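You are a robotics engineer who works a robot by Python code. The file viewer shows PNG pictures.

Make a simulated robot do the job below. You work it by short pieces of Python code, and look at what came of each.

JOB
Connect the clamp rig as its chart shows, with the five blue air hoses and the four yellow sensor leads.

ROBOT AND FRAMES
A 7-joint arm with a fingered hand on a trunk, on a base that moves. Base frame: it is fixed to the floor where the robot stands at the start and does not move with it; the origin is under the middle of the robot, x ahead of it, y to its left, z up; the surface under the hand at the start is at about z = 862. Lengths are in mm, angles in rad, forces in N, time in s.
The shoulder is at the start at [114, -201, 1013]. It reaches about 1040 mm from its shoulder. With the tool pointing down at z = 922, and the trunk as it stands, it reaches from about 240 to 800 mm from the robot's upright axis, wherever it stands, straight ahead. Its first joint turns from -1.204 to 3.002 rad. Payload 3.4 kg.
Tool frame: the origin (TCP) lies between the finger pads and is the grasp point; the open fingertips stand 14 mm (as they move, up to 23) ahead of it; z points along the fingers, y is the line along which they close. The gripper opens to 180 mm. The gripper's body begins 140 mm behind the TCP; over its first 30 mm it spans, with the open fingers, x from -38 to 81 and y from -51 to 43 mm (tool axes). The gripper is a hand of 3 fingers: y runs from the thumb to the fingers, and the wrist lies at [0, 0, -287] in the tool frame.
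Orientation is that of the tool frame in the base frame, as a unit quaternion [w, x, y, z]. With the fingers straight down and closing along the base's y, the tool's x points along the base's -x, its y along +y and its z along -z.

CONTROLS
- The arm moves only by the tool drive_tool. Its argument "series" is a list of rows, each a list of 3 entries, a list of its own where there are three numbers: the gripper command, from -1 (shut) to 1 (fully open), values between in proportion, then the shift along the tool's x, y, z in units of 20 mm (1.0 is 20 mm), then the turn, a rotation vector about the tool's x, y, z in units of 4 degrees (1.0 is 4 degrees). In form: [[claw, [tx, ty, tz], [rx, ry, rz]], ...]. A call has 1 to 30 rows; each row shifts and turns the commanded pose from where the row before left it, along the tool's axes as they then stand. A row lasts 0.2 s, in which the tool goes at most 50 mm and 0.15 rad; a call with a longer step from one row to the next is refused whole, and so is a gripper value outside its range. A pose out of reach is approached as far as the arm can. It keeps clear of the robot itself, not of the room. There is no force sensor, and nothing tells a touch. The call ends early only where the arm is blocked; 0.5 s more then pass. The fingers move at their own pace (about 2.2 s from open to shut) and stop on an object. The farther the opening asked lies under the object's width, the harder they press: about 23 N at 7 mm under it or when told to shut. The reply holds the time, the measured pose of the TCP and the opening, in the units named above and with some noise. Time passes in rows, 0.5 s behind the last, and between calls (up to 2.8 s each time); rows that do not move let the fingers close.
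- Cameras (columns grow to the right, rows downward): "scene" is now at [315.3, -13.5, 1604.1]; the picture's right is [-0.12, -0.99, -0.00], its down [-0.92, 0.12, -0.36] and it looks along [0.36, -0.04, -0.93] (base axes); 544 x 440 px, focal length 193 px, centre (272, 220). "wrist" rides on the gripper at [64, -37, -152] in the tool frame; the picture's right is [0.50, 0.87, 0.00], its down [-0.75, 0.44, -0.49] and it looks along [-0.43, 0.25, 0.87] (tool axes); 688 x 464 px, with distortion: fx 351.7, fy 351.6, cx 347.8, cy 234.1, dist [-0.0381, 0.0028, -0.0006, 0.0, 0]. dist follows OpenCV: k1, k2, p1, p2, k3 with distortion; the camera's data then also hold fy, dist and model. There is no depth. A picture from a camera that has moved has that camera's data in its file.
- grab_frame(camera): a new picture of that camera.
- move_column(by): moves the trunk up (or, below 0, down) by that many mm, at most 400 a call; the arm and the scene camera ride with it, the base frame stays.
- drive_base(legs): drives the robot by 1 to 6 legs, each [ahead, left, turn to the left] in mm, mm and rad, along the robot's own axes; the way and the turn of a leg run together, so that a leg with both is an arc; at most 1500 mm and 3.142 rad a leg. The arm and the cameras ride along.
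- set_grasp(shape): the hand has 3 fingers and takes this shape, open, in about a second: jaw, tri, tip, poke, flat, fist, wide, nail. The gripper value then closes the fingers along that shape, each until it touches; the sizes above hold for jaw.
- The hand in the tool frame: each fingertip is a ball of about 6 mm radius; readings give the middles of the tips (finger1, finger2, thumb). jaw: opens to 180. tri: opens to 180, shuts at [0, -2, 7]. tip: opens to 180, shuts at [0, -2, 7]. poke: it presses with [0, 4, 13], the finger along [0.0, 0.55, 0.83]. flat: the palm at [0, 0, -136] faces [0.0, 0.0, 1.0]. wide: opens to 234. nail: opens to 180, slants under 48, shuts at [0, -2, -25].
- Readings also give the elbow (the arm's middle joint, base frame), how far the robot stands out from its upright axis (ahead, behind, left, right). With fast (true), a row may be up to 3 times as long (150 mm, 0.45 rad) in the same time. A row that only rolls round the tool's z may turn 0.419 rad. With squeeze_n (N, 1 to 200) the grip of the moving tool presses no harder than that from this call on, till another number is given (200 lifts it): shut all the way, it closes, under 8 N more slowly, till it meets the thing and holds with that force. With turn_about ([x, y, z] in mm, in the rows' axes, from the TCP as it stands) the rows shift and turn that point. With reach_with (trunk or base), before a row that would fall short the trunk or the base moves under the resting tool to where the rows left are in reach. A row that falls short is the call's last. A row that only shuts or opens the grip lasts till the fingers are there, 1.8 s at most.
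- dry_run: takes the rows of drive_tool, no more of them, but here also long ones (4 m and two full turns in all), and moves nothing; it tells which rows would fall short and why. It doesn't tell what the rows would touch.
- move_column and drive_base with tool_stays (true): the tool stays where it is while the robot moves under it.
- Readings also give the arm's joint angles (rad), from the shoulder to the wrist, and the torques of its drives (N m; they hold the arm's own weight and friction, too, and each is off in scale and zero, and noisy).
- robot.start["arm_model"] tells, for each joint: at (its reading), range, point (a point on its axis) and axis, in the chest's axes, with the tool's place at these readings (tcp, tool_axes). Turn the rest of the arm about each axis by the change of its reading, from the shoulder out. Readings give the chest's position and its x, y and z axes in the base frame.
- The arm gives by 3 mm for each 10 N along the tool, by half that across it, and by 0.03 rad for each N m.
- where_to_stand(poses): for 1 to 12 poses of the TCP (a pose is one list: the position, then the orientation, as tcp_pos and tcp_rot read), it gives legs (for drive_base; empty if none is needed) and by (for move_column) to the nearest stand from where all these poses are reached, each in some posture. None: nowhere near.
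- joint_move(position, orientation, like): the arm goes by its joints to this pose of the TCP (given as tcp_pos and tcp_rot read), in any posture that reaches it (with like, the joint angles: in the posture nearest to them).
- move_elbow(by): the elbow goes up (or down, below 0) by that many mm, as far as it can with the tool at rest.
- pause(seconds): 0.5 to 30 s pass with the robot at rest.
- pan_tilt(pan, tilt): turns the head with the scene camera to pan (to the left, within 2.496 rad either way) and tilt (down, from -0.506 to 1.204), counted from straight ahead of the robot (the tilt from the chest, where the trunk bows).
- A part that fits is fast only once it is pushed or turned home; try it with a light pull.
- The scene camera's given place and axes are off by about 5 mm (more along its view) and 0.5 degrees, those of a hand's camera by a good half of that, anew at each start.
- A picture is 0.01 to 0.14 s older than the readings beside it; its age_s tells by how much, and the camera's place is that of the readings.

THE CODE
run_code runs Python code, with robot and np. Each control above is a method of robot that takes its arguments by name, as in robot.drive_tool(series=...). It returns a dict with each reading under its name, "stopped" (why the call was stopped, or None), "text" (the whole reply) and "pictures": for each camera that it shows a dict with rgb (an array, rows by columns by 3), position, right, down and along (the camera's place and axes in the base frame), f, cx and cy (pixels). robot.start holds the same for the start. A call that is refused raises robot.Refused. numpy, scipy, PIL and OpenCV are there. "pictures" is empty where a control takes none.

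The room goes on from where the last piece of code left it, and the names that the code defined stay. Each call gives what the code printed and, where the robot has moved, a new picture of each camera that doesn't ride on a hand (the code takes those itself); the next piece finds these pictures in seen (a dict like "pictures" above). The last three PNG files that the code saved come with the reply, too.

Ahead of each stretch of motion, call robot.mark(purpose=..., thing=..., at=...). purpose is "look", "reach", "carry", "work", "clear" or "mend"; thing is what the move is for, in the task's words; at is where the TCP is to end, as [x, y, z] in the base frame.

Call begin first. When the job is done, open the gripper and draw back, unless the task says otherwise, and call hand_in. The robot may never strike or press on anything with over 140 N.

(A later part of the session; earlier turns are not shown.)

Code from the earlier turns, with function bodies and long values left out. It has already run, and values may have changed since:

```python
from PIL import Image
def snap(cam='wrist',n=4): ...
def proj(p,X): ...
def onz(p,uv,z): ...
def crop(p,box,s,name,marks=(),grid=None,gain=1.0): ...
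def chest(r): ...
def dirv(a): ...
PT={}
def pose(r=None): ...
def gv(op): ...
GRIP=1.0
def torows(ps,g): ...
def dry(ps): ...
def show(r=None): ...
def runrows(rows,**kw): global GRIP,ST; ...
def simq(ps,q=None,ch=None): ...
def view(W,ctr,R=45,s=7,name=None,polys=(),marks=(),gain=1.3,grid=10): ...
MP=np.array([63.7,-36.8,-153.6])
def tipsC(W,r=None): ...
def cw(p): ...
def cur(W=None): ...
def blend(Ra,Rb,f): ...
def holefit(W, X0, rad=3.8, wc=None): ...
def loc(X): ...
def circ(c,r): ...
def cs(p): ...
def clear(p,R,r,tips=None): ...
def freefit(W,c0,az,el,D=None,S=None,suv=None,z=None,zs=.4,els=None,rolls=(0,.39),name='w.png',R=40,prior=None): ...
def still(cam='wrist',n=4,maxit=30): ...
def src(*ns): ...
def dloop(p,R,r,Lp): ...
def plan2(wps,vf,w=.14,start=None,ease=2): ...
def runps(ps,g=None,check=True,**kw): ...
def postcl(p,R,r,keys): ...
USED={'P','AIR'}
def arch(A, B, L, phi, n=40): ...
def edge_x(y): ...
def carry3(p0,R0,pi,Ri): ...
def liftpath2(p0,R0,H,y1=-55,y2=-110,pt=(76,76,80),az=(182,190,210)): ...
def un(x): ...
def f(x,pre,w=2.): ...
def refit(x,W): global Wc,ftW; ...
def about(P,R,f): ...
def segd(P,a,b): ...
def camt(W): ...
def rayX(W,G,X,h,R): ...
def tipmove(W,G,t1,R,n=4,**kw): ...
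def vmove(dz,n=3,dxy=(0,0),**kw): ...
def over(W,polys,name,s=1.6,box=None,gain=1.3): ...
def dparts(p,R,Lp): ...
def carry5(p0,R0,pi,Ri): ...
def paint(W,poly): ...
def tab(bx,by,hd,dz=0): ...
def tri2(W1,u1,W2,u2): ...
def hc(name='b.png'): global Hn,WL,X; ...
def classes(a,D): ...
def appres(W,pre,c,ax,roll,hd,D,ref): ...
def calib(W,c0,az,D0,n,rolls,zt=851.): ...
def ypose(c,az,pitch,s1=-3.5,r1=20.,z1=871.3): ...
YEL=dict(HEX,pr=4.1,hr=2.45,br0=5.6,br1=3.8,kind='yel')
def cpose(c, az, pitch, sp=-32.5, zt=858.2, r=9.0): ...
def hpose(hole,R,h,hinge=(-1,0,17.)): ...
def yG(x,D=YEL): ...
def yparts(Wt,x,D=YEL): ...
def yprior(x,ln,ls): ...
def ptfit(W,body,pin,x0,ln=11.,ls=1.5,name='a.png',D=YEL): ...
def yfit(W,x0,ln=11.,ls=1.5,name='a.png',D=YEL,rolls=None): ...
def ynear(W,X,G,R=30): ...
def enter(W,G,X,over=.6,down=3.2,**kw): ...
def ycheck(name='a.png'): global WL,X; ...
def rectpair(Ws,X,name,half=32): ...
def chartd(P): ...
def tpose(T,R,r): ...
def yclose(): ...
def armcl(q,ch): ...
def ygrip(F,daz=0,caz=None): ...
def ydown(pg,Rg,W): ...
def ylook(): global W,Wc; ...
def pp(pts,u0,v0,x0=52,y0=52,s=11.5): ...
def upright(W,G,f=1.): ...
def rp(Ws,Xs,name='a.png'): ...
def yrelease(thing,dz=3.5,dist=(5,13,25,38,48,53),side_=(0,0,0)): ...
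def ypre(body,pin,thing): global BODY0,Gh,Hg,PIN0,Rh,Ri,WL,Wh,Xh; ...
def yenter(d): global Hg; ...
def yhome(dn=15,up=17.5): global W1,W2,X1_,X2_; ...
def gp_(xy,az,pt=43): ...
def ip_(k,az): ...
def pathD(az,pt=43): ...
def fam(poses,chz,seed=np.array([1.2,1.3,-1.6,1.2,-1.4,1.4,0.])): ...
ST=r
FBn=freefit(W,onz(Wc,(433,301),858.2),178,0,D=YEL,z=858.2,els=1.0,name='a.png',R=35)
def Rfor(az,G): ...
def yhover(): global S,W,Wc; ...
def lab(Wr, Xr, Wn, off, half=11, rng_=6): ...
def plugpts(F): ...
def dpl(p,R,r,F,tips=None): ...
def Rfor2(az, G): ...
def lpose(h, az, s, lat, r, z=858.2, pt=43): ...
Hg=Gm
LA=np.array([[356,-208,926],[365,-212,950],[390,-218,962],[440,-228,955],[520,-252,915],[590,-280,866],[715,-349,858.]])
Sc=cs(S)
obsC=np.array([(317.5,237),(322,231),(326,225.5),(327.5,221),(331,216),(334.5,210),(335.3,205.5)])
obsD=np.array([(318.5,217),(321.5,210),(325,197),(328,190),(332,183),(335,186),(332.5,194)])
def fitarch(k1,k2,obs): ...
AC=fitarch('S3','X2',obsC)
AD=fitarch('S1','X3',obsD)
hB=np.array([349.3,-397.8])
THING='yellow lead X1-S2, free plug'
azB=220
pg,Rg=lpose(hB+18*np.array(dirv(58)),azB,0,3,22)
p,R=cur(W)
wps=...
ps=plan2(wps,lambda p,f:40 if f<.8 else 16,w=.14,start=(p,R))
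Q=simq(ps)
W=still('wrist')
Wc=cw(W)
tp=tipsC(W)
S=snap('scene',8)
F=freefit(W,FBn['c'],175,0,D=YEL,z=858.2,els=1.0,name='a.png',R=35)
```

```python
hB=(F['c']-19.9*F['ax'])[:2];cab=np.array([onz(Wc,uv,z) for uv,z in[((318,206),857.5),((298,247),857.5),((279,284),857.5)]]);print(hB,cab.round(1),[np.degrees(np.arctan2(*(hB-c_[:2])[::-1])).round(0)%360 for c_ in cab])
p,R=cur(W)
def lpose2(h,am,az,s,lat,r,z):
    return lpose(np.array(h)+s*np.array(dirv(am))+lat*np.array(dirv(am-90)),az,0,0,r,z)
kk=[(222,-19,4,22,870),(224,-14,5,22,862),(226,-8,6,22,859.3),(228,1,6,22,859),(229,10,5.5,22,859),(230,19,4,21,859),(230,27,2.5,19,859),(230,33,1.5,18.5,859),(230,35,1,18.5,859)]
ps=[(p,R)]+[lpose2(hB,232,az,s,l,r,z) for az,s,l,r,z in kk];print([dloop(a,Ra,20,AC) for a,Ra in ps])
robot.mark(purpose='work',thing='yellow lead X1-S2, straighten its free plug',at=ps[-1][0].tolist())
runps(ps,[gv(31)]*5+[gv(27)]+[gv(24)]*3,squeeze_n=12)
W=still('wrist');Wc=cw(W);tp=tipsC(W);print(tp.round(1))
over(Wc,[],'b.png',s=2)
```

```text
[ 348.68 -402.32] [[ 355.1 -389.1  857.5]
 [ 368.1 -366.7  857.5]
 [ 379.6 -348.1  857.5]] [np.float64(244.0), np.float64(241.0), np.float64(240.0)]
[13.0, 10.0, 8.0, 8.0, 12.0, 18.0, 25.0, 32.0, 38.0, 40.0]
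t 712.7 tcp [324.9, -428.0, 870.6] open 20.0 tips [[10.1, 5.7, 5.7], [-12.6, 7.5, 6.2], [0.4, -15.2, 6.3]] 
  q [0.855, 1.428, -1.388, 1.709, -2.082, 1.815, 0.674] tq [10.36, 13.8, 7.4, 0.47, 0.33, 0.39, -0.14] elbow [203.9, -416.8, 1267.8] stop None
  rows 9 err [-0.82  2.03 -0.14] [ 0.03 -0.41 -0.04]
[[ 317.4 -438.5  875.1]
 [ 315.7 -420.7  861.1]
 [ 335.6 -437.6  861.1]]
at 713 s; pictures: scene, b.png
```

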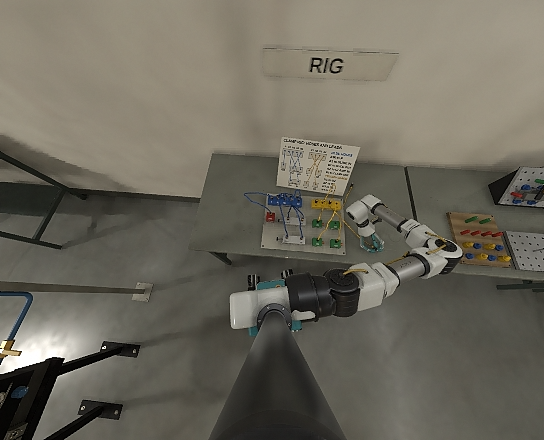

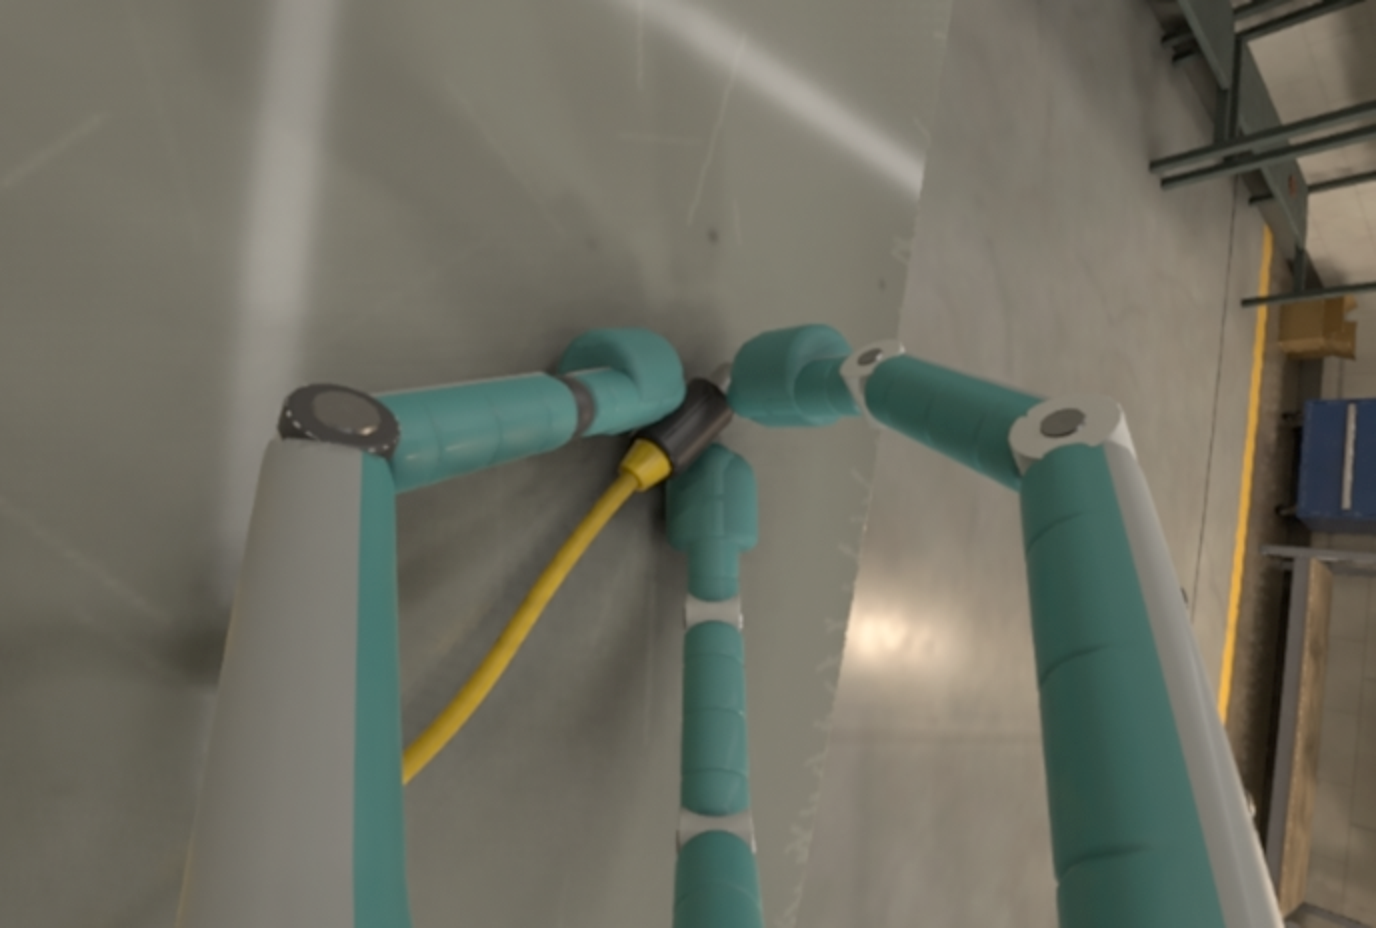

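```python
F=freefit(W,onz(Wc,(345,212),858.2),232,0,D=YEL,z=858.2,els=1.0,name='a.png',R=40)
hg=F['c']-19.9*F['ax'];c2=onz(Wc,(285,278),856.5);caz=np.degrees(np.arctan2(*(hg-c2)[1::-1]))%360;print(hg,caz)
pg,Rg=ygrip(F,230-F['az']%360,caz);p,R=cur(W);e=pg+[0,0,1.3];print(pg,p,dloop(pg,Rg,14,AC))
ps=[(p,R)]+[(p+(e-p)*f_+[0,0,dz_],blend(R,Rg,f_)) for f_,dz_ in((.03,.5),(.2,1.5),(.5,2),(.78,1.8),(.94,.8),(1,0),(1,0))]
robot.mark(purpose='reach',thing=THING,at=pg.tolist())
runps(ps,[gv(28)]*5+[gv(17)]*2,squeeze_n=12)
W=still('wrist');Wc=cw(W);print(tipsC(W).round(1))
crop(W,(290,140,430,260),7,None,gain=1.5,grid=10,marks=[(357,200)]).save('b.png')
```

```text
fit [324.25, -429.53, 858.39, 228.13, -0.01, 0.27, -0.24, 0.19] 0.0997
  fit [324.21, -429.54, 858.35, 228.43, -0.12, 0.6, -0.33, 0.19] 0.0922
[ 337.42 -414.66  858.39] 238.6958346497325
[ 344.25 -404.03  866.37] [ 325.07 -428.82  870.59] 11.0
t 714.7 tcp [345.0, -403.4, 868.5] open 13.4 tips [[6.7, 3.6, 5.6], [-5.8, 5.0, 5.5], [0.2, -7.7, 5.2]] 
  q [0.873, 1.354, -1.372, 1.679, -2.082, 1.873, 0.691] tq [10.69, 11.81, 6.89, 0.08, 0.61, 0.13, -0.16] elbow [222.8, -407.3, 1250.0] stop None
  rows 7 err [0.75 0.63 0.83] [-0.06  0.01 -0.17]
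[[ 338.6 -412.6  869. ]
 [ 337.4 -402.4  861.7]
 [ 348.7 -410.7  861. ]]
at 715 s; pictures: scene, a.png, b.png
```

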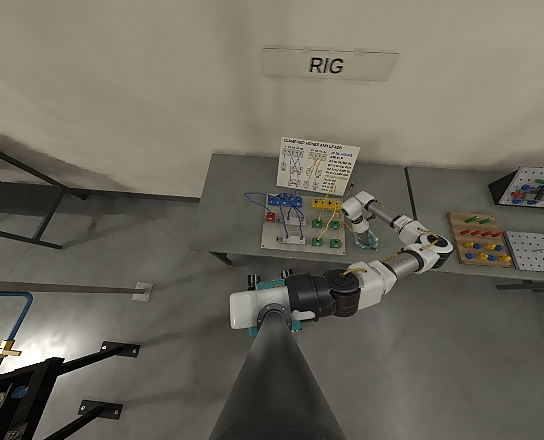

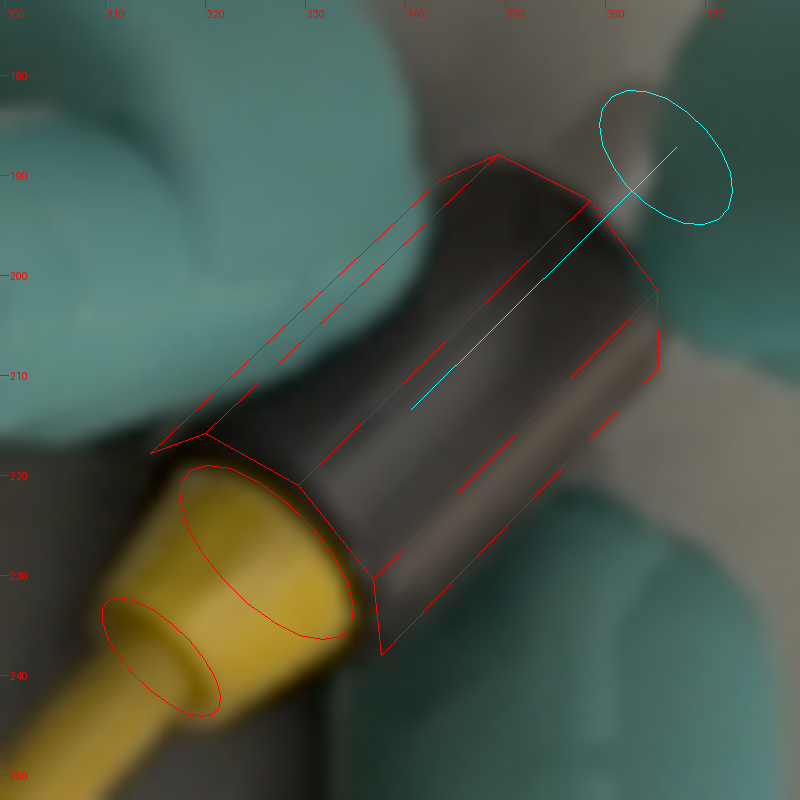

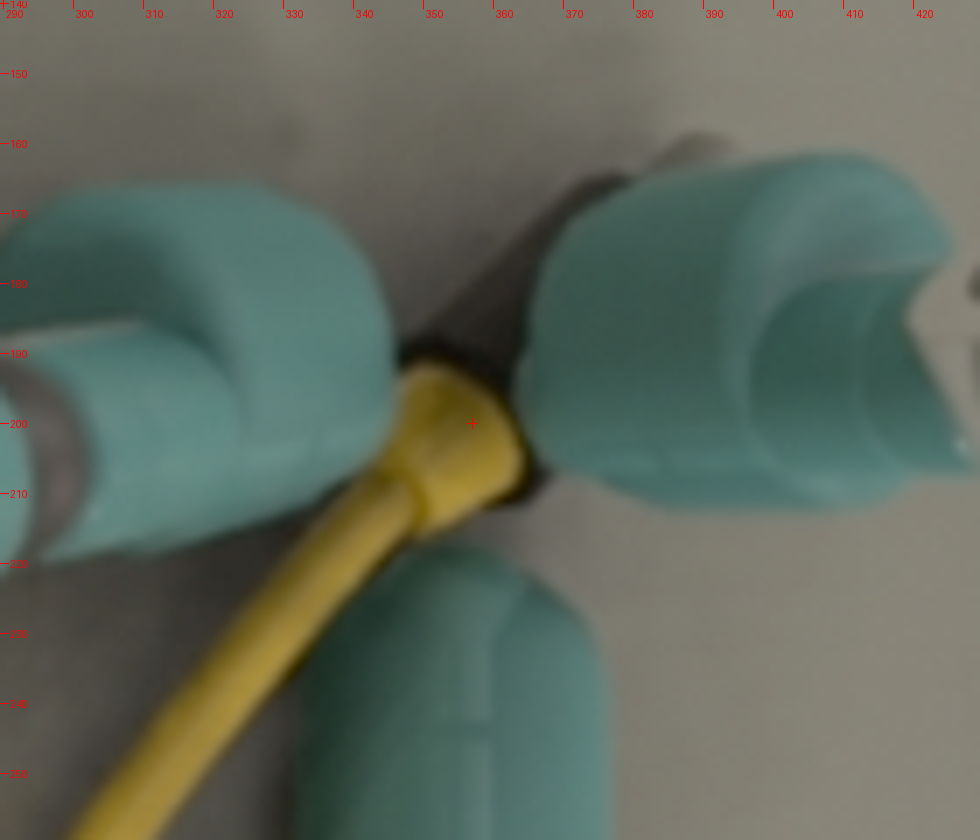

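```python
F=freefit(W,F['c']-9*F['ax'],F['az'],0,D=YEL,z=858.2,els=1.0,name='a.png',R=40)
hg=F['c']-19.9*F['ax'];c2=onz(Wc,(315,243),857);caz=np.degrees(np.arctan2(*(hg-c2)[1::-1]))%360;print(hg,caz,onz(Wc,(346,211),858.2))
pg,Rg=ygrip(F,230-F['az']%360,caz);p,R=cur(W);e=pg+[0,0,1.3];print(pg,p,dloop(pg,Rg,14,AC))
```

```text
fit [329.38, -422.24, 858.29, 227.73, -0.03, 0.14, -0.01, -0.06] 0.0569
  fit [329.38, -422.24, 858.29, 227.73, -0.03, 0.15, -0.01, -0.06] 0.0569
[ 342.76 -407.51  858.3 ] 231.9356003260775 [ 342.6  -406.98  858.2 ]
[ 350.62 -397.6   866.37] [ 344.61 -404.69  867.67] 4.0
at 715 s; pictures: a.png
```

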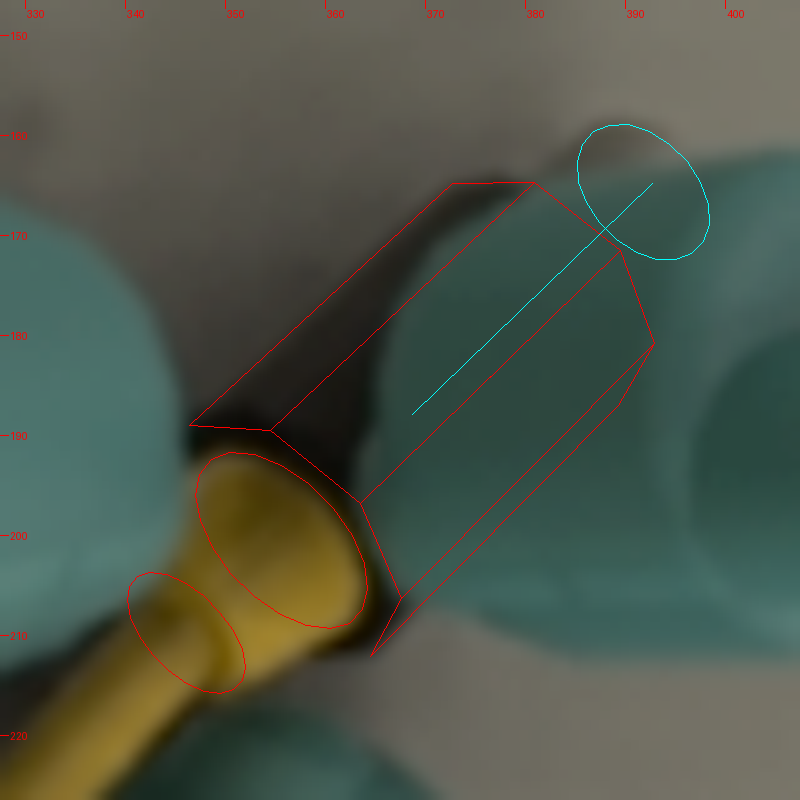

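```python
pg,Rg=ygrip(F,227-F['az']%360,caz);e=pg+[0,0,2.2]
ps=[(p,R)]+[(p+(e-p)*f_+[0,0,dz_],blend(R,Rg,f_)) for f_,dz_ in((.02,.8),(.3,1.2),(.75,.8),(1,0))]
runps(ps,gv(21),squeeze_n=12)
W=still('wrist');Wc=cw(W);print(tipsC(W).round(1))
crop(W,(290,140,430,260),7,None,gain=1.5,grid=10,marks=[(357,200)]).save('b.png')
```

```text
t 716.3 tcp [351.9, -395.6, 868.6] open 18.4 tips [[13.8, 7.6, 7.0], [-13.8, 7.9, 8.0], [0.3, -16.3, 6.8]] 
  q [0.878, 1.328, -1.36, 1.642, -2.056, 1.894, 0.71] tq [12.46, 12.07, 7.52, 1.04, 0.66, 0.45, -0.1] elbow [230.6, -405.2, 1249.5] stop None
  rows 4 err [1.2  2.07 0.03] [0.1  0.06 0.29]
[[ 340.1 -408.2  875.4]
 [ 340.2 -387.2  857.4]
 [ 361.4 -405.6  858.2]]
at 716 s; pictures: scene, b.png
```

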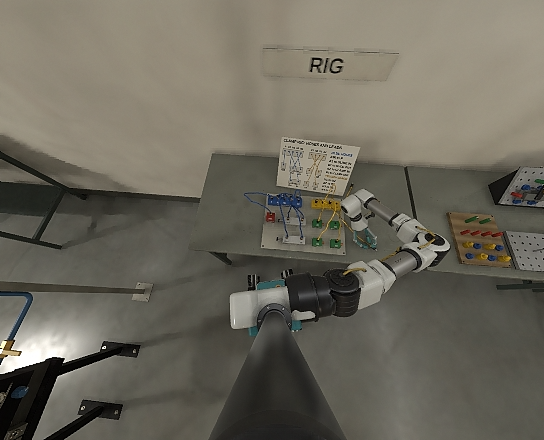

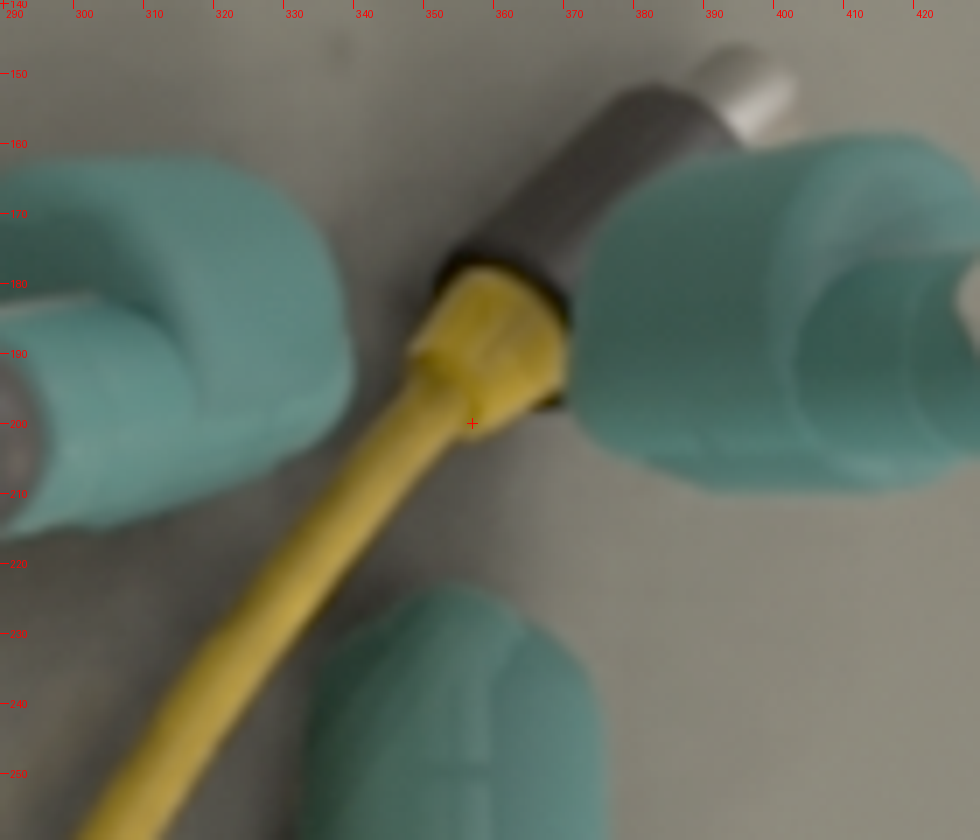

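```python
p,R=pose()
runrows(torows([(p,R),(p+[0,0,-1.2],R),(p+[0,0,-2.2],R),(p+[0,0,-2.8],R),(p+[0,0,-2.8],R)],[gv(14),gv(8),gv(3.5),gv(3.5)]),squeeze_n=12);show()
robot.mark(purpose='carry',thing='yellow lead X1-S2, plug to S2',at=(loc(PT['S2'])+[-2,-8,55]).tolist())
vmove(16,3,dxy=(0,-1))
HgE=Hg
ylook()
```

```text
t 718.8 tcp [348.9, -396.6, 864.0] open 4.7 tips [[2.8, 1.9, 4.8], [-4.8, 2.9, 5.5], [0.4, -6.0, 5.9]] 
  q [0.873, 1.328, -1.363, 1.639, -2.058, 1.885, 0.71] tq [12.02, 13.15, 7.88, 0.55, 0.42, 0.62, -0.18] elbow [229.5, -405.0, 1245.0] stop None
t 719.8 tcp [350.2, -398.5, 881.7] open 4.8 tips [[2.2, 1.7, 5.3], [-4.8, 2.9, 5.5], [0.4, -6.0, 5.9]] 
  q [0.887, 1.353, -1.349, 1.665, -2.049, 1.909, 0.702] tq [13.11, 12.84, 8.62, 0.67, 0.52, 0.89, -0.21] elbow [226.1, -406.1, 1254.1] stop None
[[ 344.8 -403.6  879.3]
 [ 343.9 -397.9  875.1]
 [ 351.2 -405.1  874.9]]
at 722 s; pictures: scene, a.png
```

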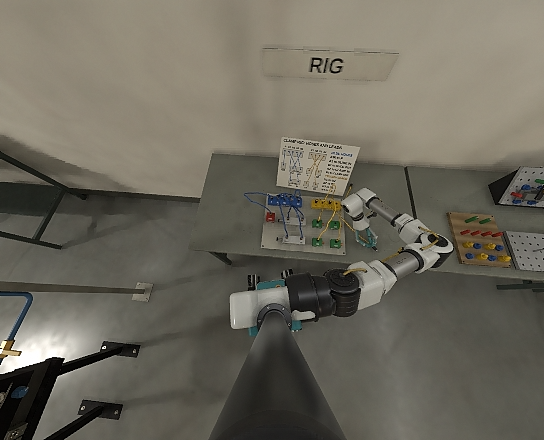

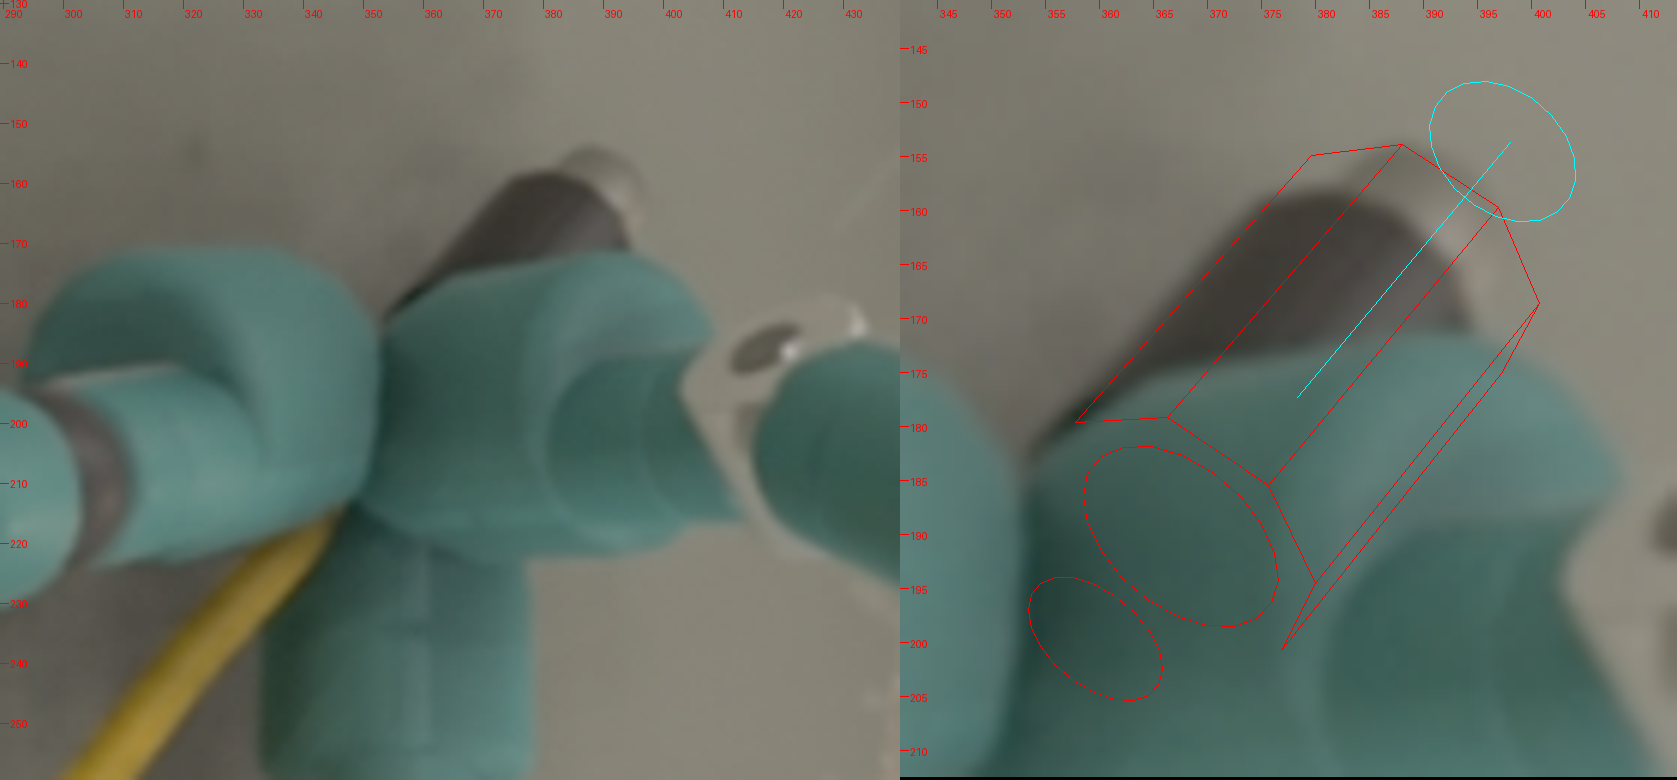

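```python
key='S2';hole=loc(PT[key]);Gm=yG(np.array([1.6,1.6,15.1,.6,.33,0]));Hg=Gm
p,R=cur(W)
for az in(265,285):
    Ri=Rfor2(az,Gm);ph=hole+[0,0,22]-Ri@Gm['tip']
    wps=[(p+[0,-4,42],blend(R,Ri,.12)),(np.array([385,-385,1000.]),blend(R,Ri,.5)),(np.array([440,-300,1052.]),blend(R,Ri,.92)),(ph+[-2,-10,78],Ri),(ph+[0,1,35],Ri),(ph,Ri)]
    ps=plan2(wps,lambda p,f:20 if f<.1 else(32 if f<.7 else 18),w=.12,start=(p,R));Q=simq(ps)
    print(az,len(ps),Ri[:,2],dry(ps))
    for (a,Ra),(q,e,el_) in list(zip(ps,Q))[::3]+[(ps[-1],Q[-1])]: print('  ',a.round(0),q.round(2),round(e,1),clear(a,Ra,7),(a+Ra@Gm['tip']).round(0),dloop(a,Ra,7,AC),dloop(a,Ra,7,AD),dloop(a,Ra,7,LA))
    pe=ph-[0,0,37];cam=ph+Ri@MP;print([dparts(pe,Ri,L) for L in(AC,AD,LA)],'cam',cam.round(0),'sight at z 940',(hole+(cam-hole)*(940-hole[2])/(cam[2]-hole[2])).round(0))
```

```text
265 22 [ 0.05  0.56 -0.83] every row is in reach
fingertips at the last pose, as now bent (base frame): [[465.0, -223.0, 966.0], [462.0, -217.0, 969.0], [473.0, -218.0, 969.0]]
   [ 349. -399.  881.] [ 0.94  1.34 -1.42  1.64 -2.04  1.89  0.69] 0.0 {'table': 16.3} [ 312. -440.  866.] 11.0 56.0 45.0
   [ 353. -400.  919.] [ 1.08  1.5  -1.46  1.76 -1.94  1.8   0.56] 0.0 {} [ 319. -440.  894.] 64.0 102.0 87.0
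   [ 371. -392.  969.] [ 1.11  1.7  -1.34  1.81 -1.73  1.64  0.25] 0.0 {} [ 345. -426.  930.] 165.0 199.0 124.0
   [ 395. -368. 1007.] [ 1.1   1.81 -1.29  1.76 -1.45  1.49 -0.07] 0.0 {} [ 379. -391.  957.] 181.0 226.0 135.0
   [ 423. -325. 1036.] [ 1.11  1.84 -1.32  1.69 -1.15  1.39 -0.36] 0.0 {} [ 416. -333.  979.] 157.0 199.0 109.0
   [ 457. -253. 1049.] [ 1.12  1.78 -1.38  1.69 -0.92  1.28 -0.53] 0.0 {} [ 456. -248.  992.] 83.0 131.0 81.0
   [ 465. -225. 1006.] [ 1.06  1.73 -1.44  1.71 -0.89  1.15 -0.58] 0.0 {} [ 465. -219.  949.] 63.0 108.0 39.0
   [ 465. -225.  972.] [ 1.    1.71 -1.47  1.69 -0.87  1.08 -0.63] 0.0 {} [ 465. -218.  915.] 72.0 99.0 10.0
   [ 465. -225.  972.] [ 1.    1.71 -1.47  1.69 -0.87  1.08 -0.63] 0.0 {} [ 465. -218.  915.] 72.0 99.0 10.0
[[136, 93, 81, 110, 161], [102, 89, 90, 155, 164], [5, -1, 8, 95, 136]] cam [ 518. -348. 1077.] sight at z 940 [ 479. -251.  940.]
285 22 [-0.15  0.55 -0.83] every row is in reach
fingertips at the last pose, as now bent (base frame): [[467.0, -222.0, 966.0], [462.0, -218.0, 969.0], [473.0, -215.0, 969.0]]
   [ 349. -399.  881.] [ 0.94  1.34 -1.42  1.64 -2.04  1.89  0.69] 0.0 {'table': 16.3} [ 312. -440.  866.] 11.0 56.0 45.0
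   [ 353. -400.  921.] [ 1.08  1.5  -1.46  1.77 -1.94  1.81  0.5 ] 0.0 {} [ 321. -441.  896.] 65.0 102.0 88.0
   [ 371. -392.  969.] [ 1.12  1.68 -1.35  1.8  -1.74  1.68  0.13] 0.0 {} [ 347. -428.  930.] 161.0 192.0 128.0
   [ 394. -369. 1006.] [ 1.1   1.75 -1.27  1.72 -1.48  1.58 -0.24] 0.0 {} [ 379. -394.  956.] 181.0 216.0 138.0
   [ 421. -329. 1034.] [ 1.07  1.74 -1.24  1.61 -1.21  1.55 -0.57] 0.0 {} [ 414. -340.  978.] 151.0 188.0 111.0
   [ 456. -260. 1051.] [ 1.05  1.64 -1.24  1.54 -0.99  1.54 -0.78] 0.0 {} [ 453. -256.  993.] 83.0 128.0 84.0
   [ 467. -225. 1008.] [ 0.99  1.58 -1.28  1.55 -0.96  1.42 -0.81] 0.0 {} [ 465. -219.  951.] 51.0 91.0 42.0
   [ 468. -224.  972.] [ 0.94  1.56 -1.31  1.53 -0.96  1.36 -0.86] 0.0 {} [ 465. -218.  915.] 55.0 90.0 12.0
   [ 468. -224.  972.] [ 0.94  1.56 -1.31  1.53 -0.96  1.36 -0.86] 0.0 {} [ 465. -218.  915.] 55.0 90.0 12.0
[[132, 107, 63, 100, 133], [102, 93, 87, 129, 123], [0, -7, 12, 99, 130]] cam [ 559. -322. 1077.] sight at z 940 [ 489. -244.  940.]
at 722 s; pictures: scene
```

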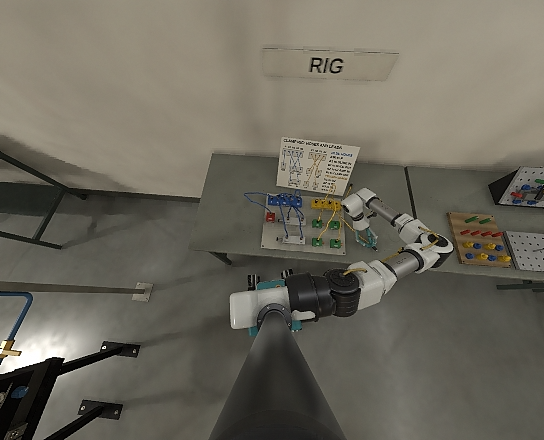

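```python
S=snap('scene',8);W=snap('wrist',4);Wc=cw(W)
p,R=cur(W);print(p)
az=260
Ri=Rfor2(az,Gm); ph=hole+[0,0,22]-Ri@Gm['tip']
wps=[(p+[0,-4,42],blend(R,Ri,.12)),([385,-385,1000],blend(R,Ri,.5)),([440,-300,1052],blend(R,Ri,.92)),(ph+[-2,-10,78],Ri),(ph+[0,1,35],Ri),(ph,Ri)]
ps=plan2(wps,lambda p,f:20 if f<.1 else(32 if f<.7 else 18),w=.12,start=(p,R))
print(len(ps),ph,dry(ps))
crop(S,(250,120,470,320),5,None,gain=1.4,grid=10).save('s.png')
Image.fromarray(W['rgb']).save('a.png')
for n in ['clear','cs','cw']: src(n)
```

```text
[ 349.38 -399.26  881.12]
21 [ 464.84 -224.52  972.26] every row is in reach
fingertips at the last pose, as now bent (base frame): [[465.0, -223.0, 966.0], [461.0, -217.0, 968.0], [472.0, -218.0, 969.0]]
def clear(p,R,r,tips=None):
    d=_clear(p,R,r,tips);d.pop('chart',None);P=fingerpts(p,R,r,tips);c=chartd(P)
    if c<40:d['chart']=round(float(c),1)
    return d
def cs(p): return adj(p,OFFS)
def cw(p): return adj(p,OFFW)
at 722 s; pictures: scene, s.png, a.png
```

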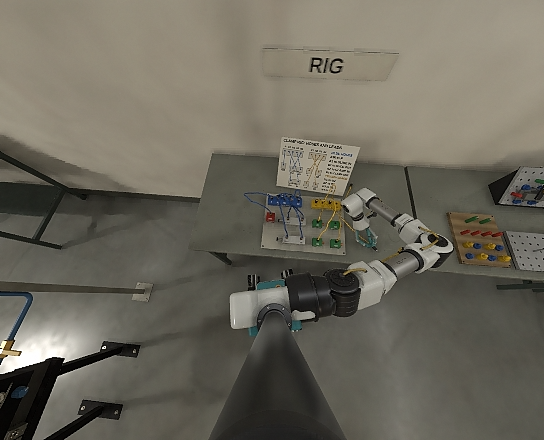

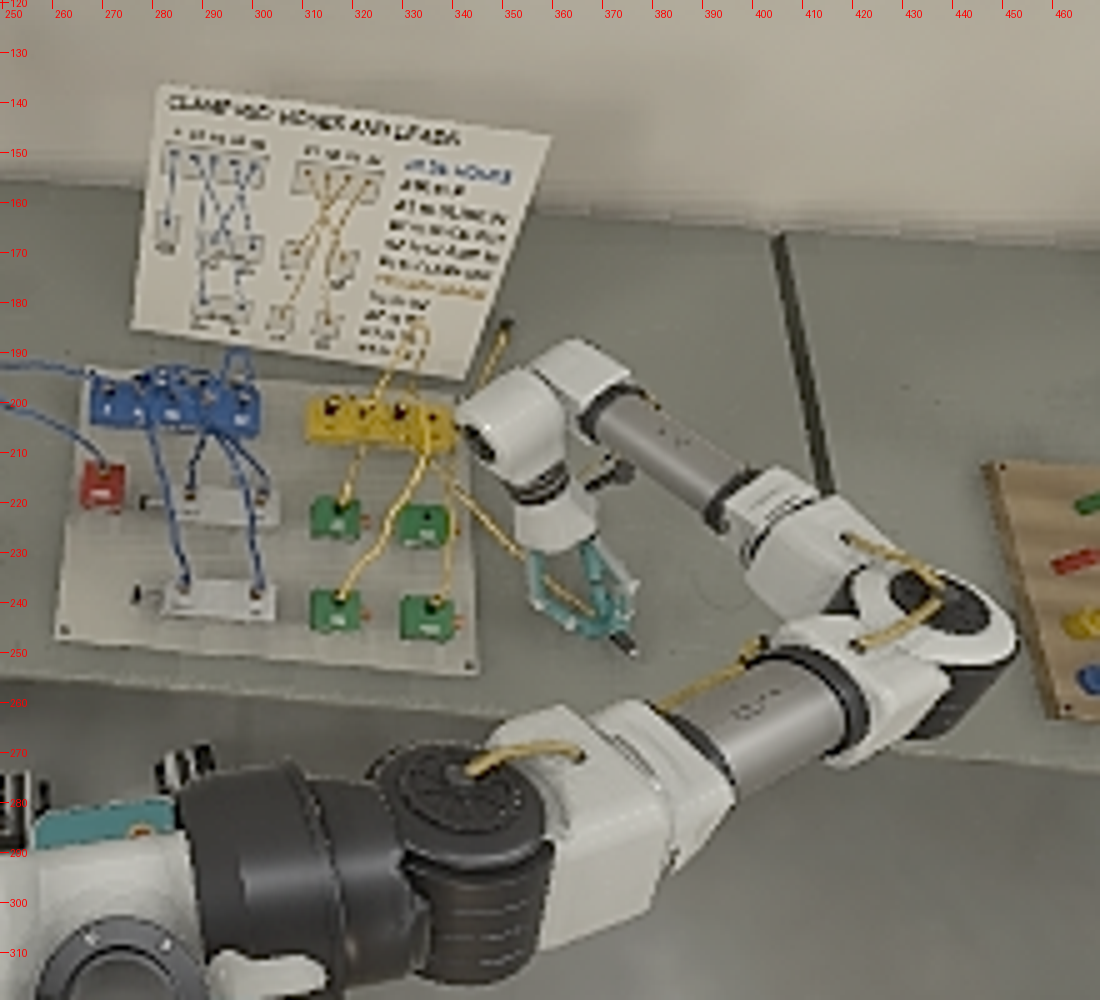

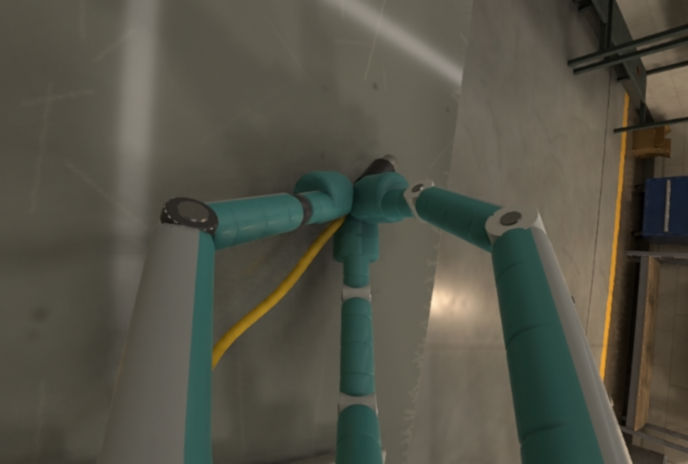

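```python
robot.mark(purpose='carry',thing='yellow sensor lead X1-S2, plug to S2',at=ph.tolist())
runps(ps,[GRIP]*3+[-1]*(len(ps)-4),squeeze_n=12); yhover()
```

```text
t 725.9 tcp [465.8, -225.0, 971.7] open 4.8 tips [[2.2, 1.7, 5.3], [-4.8, 2.9, 5.5], [0.4, -6.0, 5.9]] 
  q [1.126, 1.752, -1.573, 1.756, -0.899, 1.025, -0.532] tq [6.2, 9.95, 9.2, -0.31, 0.86, 0.16, -0.16] elbow [101.3, -438.0, 1331.6] stop None
  rows 20 err [ 0.96 -0.48 -0.56] [ 0.09 -0.06 -0.33]
at 726 s; pictures: scene, b.png, s.png, a.png
```

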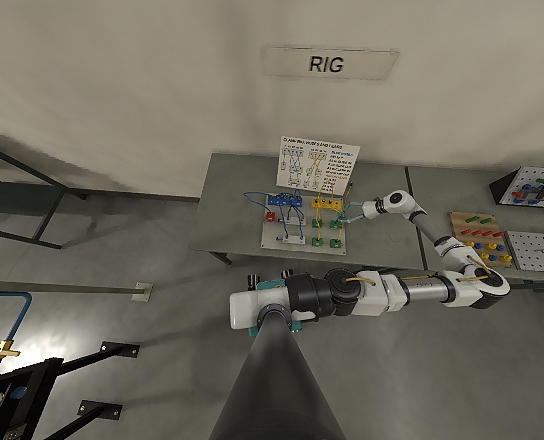

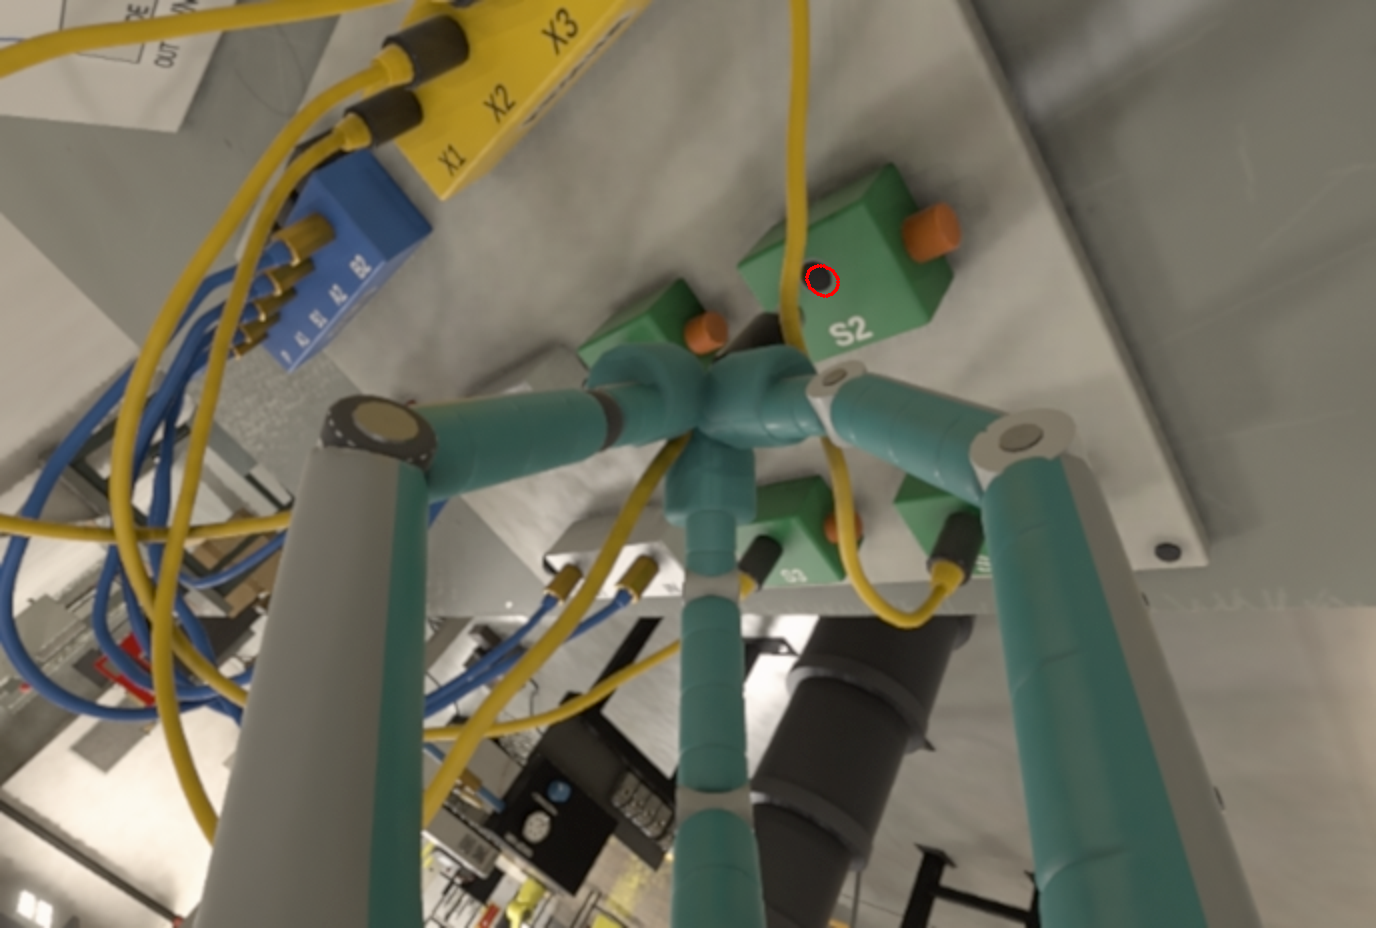

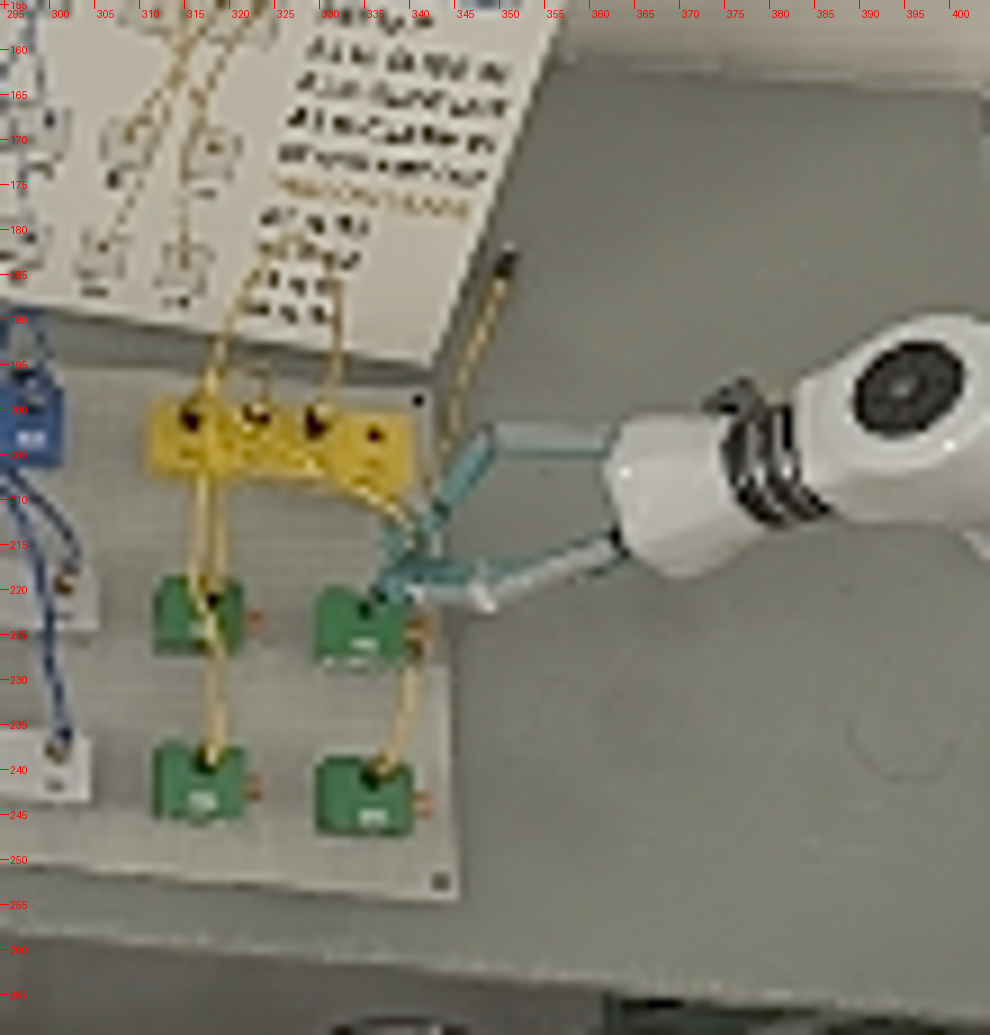

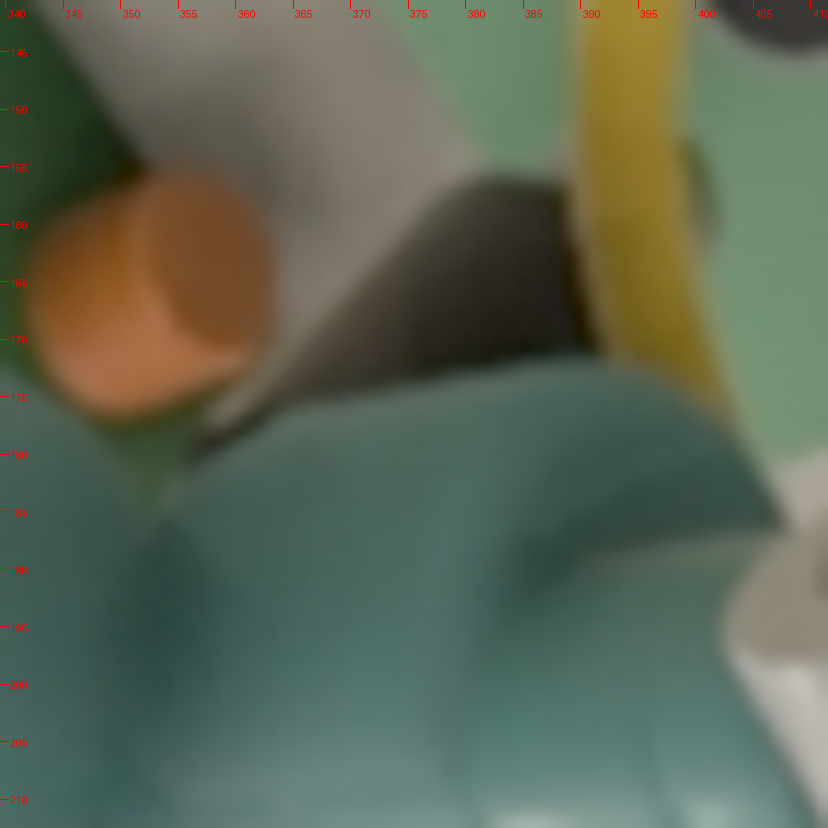

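```python
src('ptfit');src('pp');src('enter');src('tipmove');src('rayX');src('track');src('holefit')
body=[(235,398),(300,335),(350,283),(400,232),(435,197),(460,181),(490,176),(530,177),(560,181)]
pin=[(695,150),(710,180),(717,210),(712,235)]
Xh,rr,n_,uv=holefit(W,hole,5.2);print(Xh,rr,n_,Xh-hole)
Ht=ptfit(W,np.array(pp(body,340,145,6,52)),np.array(pp(pin,340,145,6,52)),Hg['x'],name='b.png');print(Ht)
view(Wc,Xh,25,16,'a.png',polys=[circ(Xh,5.2)])
```

```text
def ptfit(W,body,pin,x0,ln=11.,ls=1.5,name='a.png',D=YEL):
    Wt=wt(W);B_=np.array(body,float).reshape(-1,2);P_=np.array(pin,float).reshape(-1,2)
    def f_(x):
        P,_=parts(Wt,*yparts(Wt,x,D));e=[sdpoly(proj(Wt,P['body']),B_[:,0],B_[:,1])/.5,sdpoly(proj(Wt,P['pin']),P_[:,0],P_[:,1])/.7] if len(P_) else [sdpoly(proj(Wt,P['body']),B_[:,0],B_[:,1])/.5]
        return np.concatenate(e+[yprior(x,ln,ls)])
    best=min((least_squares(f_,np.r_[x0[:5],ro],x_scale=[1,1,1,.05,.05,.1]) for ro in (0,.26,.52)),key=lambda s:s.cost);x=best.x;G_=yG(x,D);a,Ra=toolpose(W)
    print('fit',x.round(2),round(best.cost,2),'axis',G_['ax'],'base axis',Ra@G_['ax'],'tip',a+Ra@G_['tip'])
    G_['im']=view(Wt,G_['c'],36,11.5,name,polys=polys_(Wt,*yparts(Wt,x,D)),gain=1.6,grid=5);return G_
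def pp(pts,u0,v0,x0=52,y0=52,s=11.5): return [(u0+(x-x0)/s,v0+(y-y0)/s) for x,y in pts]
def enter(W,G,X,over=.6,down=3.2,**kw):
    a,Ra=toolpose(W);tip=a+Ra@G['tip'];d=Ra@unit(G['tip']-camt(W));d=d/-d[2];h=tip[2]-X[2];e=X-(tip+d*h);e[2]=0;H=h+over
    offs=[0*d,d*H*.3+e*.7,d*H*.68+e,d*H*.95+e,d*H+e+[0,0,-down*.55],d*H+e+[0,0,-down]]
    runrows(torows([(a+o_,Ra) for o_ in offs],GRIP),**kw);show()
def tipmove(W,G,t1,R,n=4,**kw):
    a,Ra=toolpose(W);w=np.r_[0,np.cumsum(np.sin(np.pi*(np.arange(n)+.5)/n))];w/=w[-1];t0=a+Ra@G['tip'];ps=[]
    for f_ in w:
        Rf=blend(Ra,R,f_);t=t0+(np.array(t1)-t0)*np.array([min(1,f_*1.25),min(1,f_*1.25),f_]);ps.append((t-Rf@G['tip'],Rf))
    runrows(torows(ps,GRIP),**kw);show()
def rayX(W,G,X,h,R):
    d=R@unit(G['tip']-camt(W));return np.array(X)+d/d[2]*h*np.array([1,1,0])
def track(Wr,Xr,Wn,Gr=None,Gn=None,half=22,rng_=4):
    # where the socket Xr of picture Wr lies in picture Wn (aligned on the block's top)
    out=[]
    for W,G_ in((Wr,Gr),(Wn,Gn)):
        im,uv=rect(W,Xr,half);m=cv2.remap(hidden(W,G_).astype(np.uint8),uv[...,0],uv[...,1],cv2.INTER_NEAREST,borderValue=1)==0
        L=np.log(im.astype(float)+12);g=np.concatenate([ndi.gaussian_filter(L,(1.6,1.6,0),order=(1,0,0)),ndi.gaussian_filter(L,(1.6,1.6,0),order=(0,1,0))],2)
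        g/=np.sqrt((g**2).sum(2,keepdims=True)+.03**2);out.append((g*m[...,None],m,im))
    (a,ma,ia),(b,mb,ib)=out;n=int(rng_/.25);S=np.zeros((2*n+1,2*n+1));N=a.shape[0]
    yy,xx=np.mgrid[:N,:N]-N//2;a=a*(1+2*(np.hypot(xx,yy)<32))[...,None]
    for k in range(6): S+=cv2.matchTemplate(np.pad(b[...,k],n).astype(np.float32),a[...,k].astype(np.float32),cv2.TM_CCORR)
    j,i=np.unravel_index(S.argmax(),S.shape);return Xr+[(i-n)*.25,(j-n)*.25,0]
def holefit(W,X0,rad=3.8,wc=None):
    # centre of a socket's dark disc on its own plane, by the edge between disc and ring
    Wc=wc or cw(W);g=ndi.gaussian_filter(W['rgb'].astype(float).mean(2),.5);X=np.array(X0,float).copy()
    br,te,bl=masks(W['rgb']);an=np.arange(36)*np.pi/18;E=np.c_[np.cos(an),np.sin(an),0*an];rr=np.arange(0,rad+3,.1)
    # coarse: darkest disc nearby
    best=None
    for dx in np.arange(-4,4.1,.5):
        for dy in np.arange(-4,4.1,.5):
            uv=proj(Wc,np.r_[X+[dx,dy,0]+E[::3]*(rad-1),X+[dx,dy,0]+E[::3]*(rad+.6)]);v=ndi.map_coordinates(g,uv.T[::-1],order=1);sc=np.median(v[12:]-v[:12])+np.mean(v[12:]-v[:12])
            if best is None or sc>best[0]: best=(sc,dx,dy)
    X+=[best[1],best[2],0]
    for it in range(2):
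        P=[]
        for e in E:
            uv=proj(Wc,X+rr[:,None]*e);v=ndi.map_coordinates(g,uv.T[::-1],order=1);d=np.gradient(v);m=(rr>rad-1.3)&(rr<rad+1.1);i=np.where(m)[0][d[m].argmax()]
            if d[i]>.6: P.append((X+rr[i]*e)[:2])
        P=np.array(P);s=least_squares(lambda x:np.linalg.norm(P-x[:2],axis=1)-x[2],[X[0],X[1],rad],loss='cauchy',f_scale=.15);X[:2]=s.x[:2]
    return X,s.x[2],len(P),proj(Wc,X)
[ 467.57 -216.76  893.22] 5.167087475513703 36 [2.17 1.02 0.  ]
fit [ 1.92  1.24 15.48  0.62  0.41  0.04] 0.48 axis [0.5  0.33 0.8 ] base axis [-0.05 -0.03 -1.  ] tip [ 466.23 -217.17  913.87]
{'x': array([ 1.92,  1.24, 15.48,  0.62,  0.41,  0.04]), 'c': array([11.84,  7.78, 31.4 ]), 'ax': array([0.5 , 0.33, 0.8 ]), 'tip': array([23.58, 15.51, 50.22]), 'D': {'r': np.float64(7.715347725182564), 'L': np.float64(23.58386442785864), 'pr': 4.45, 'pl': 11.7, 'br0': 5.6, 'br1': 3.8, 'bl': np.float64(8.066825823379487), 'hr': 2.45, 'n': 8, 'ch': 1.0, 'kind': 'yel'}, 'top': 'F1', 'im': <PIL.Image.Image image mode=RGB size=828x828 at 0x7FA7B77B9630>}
at 726 s; pictures: b.png, a.png
```

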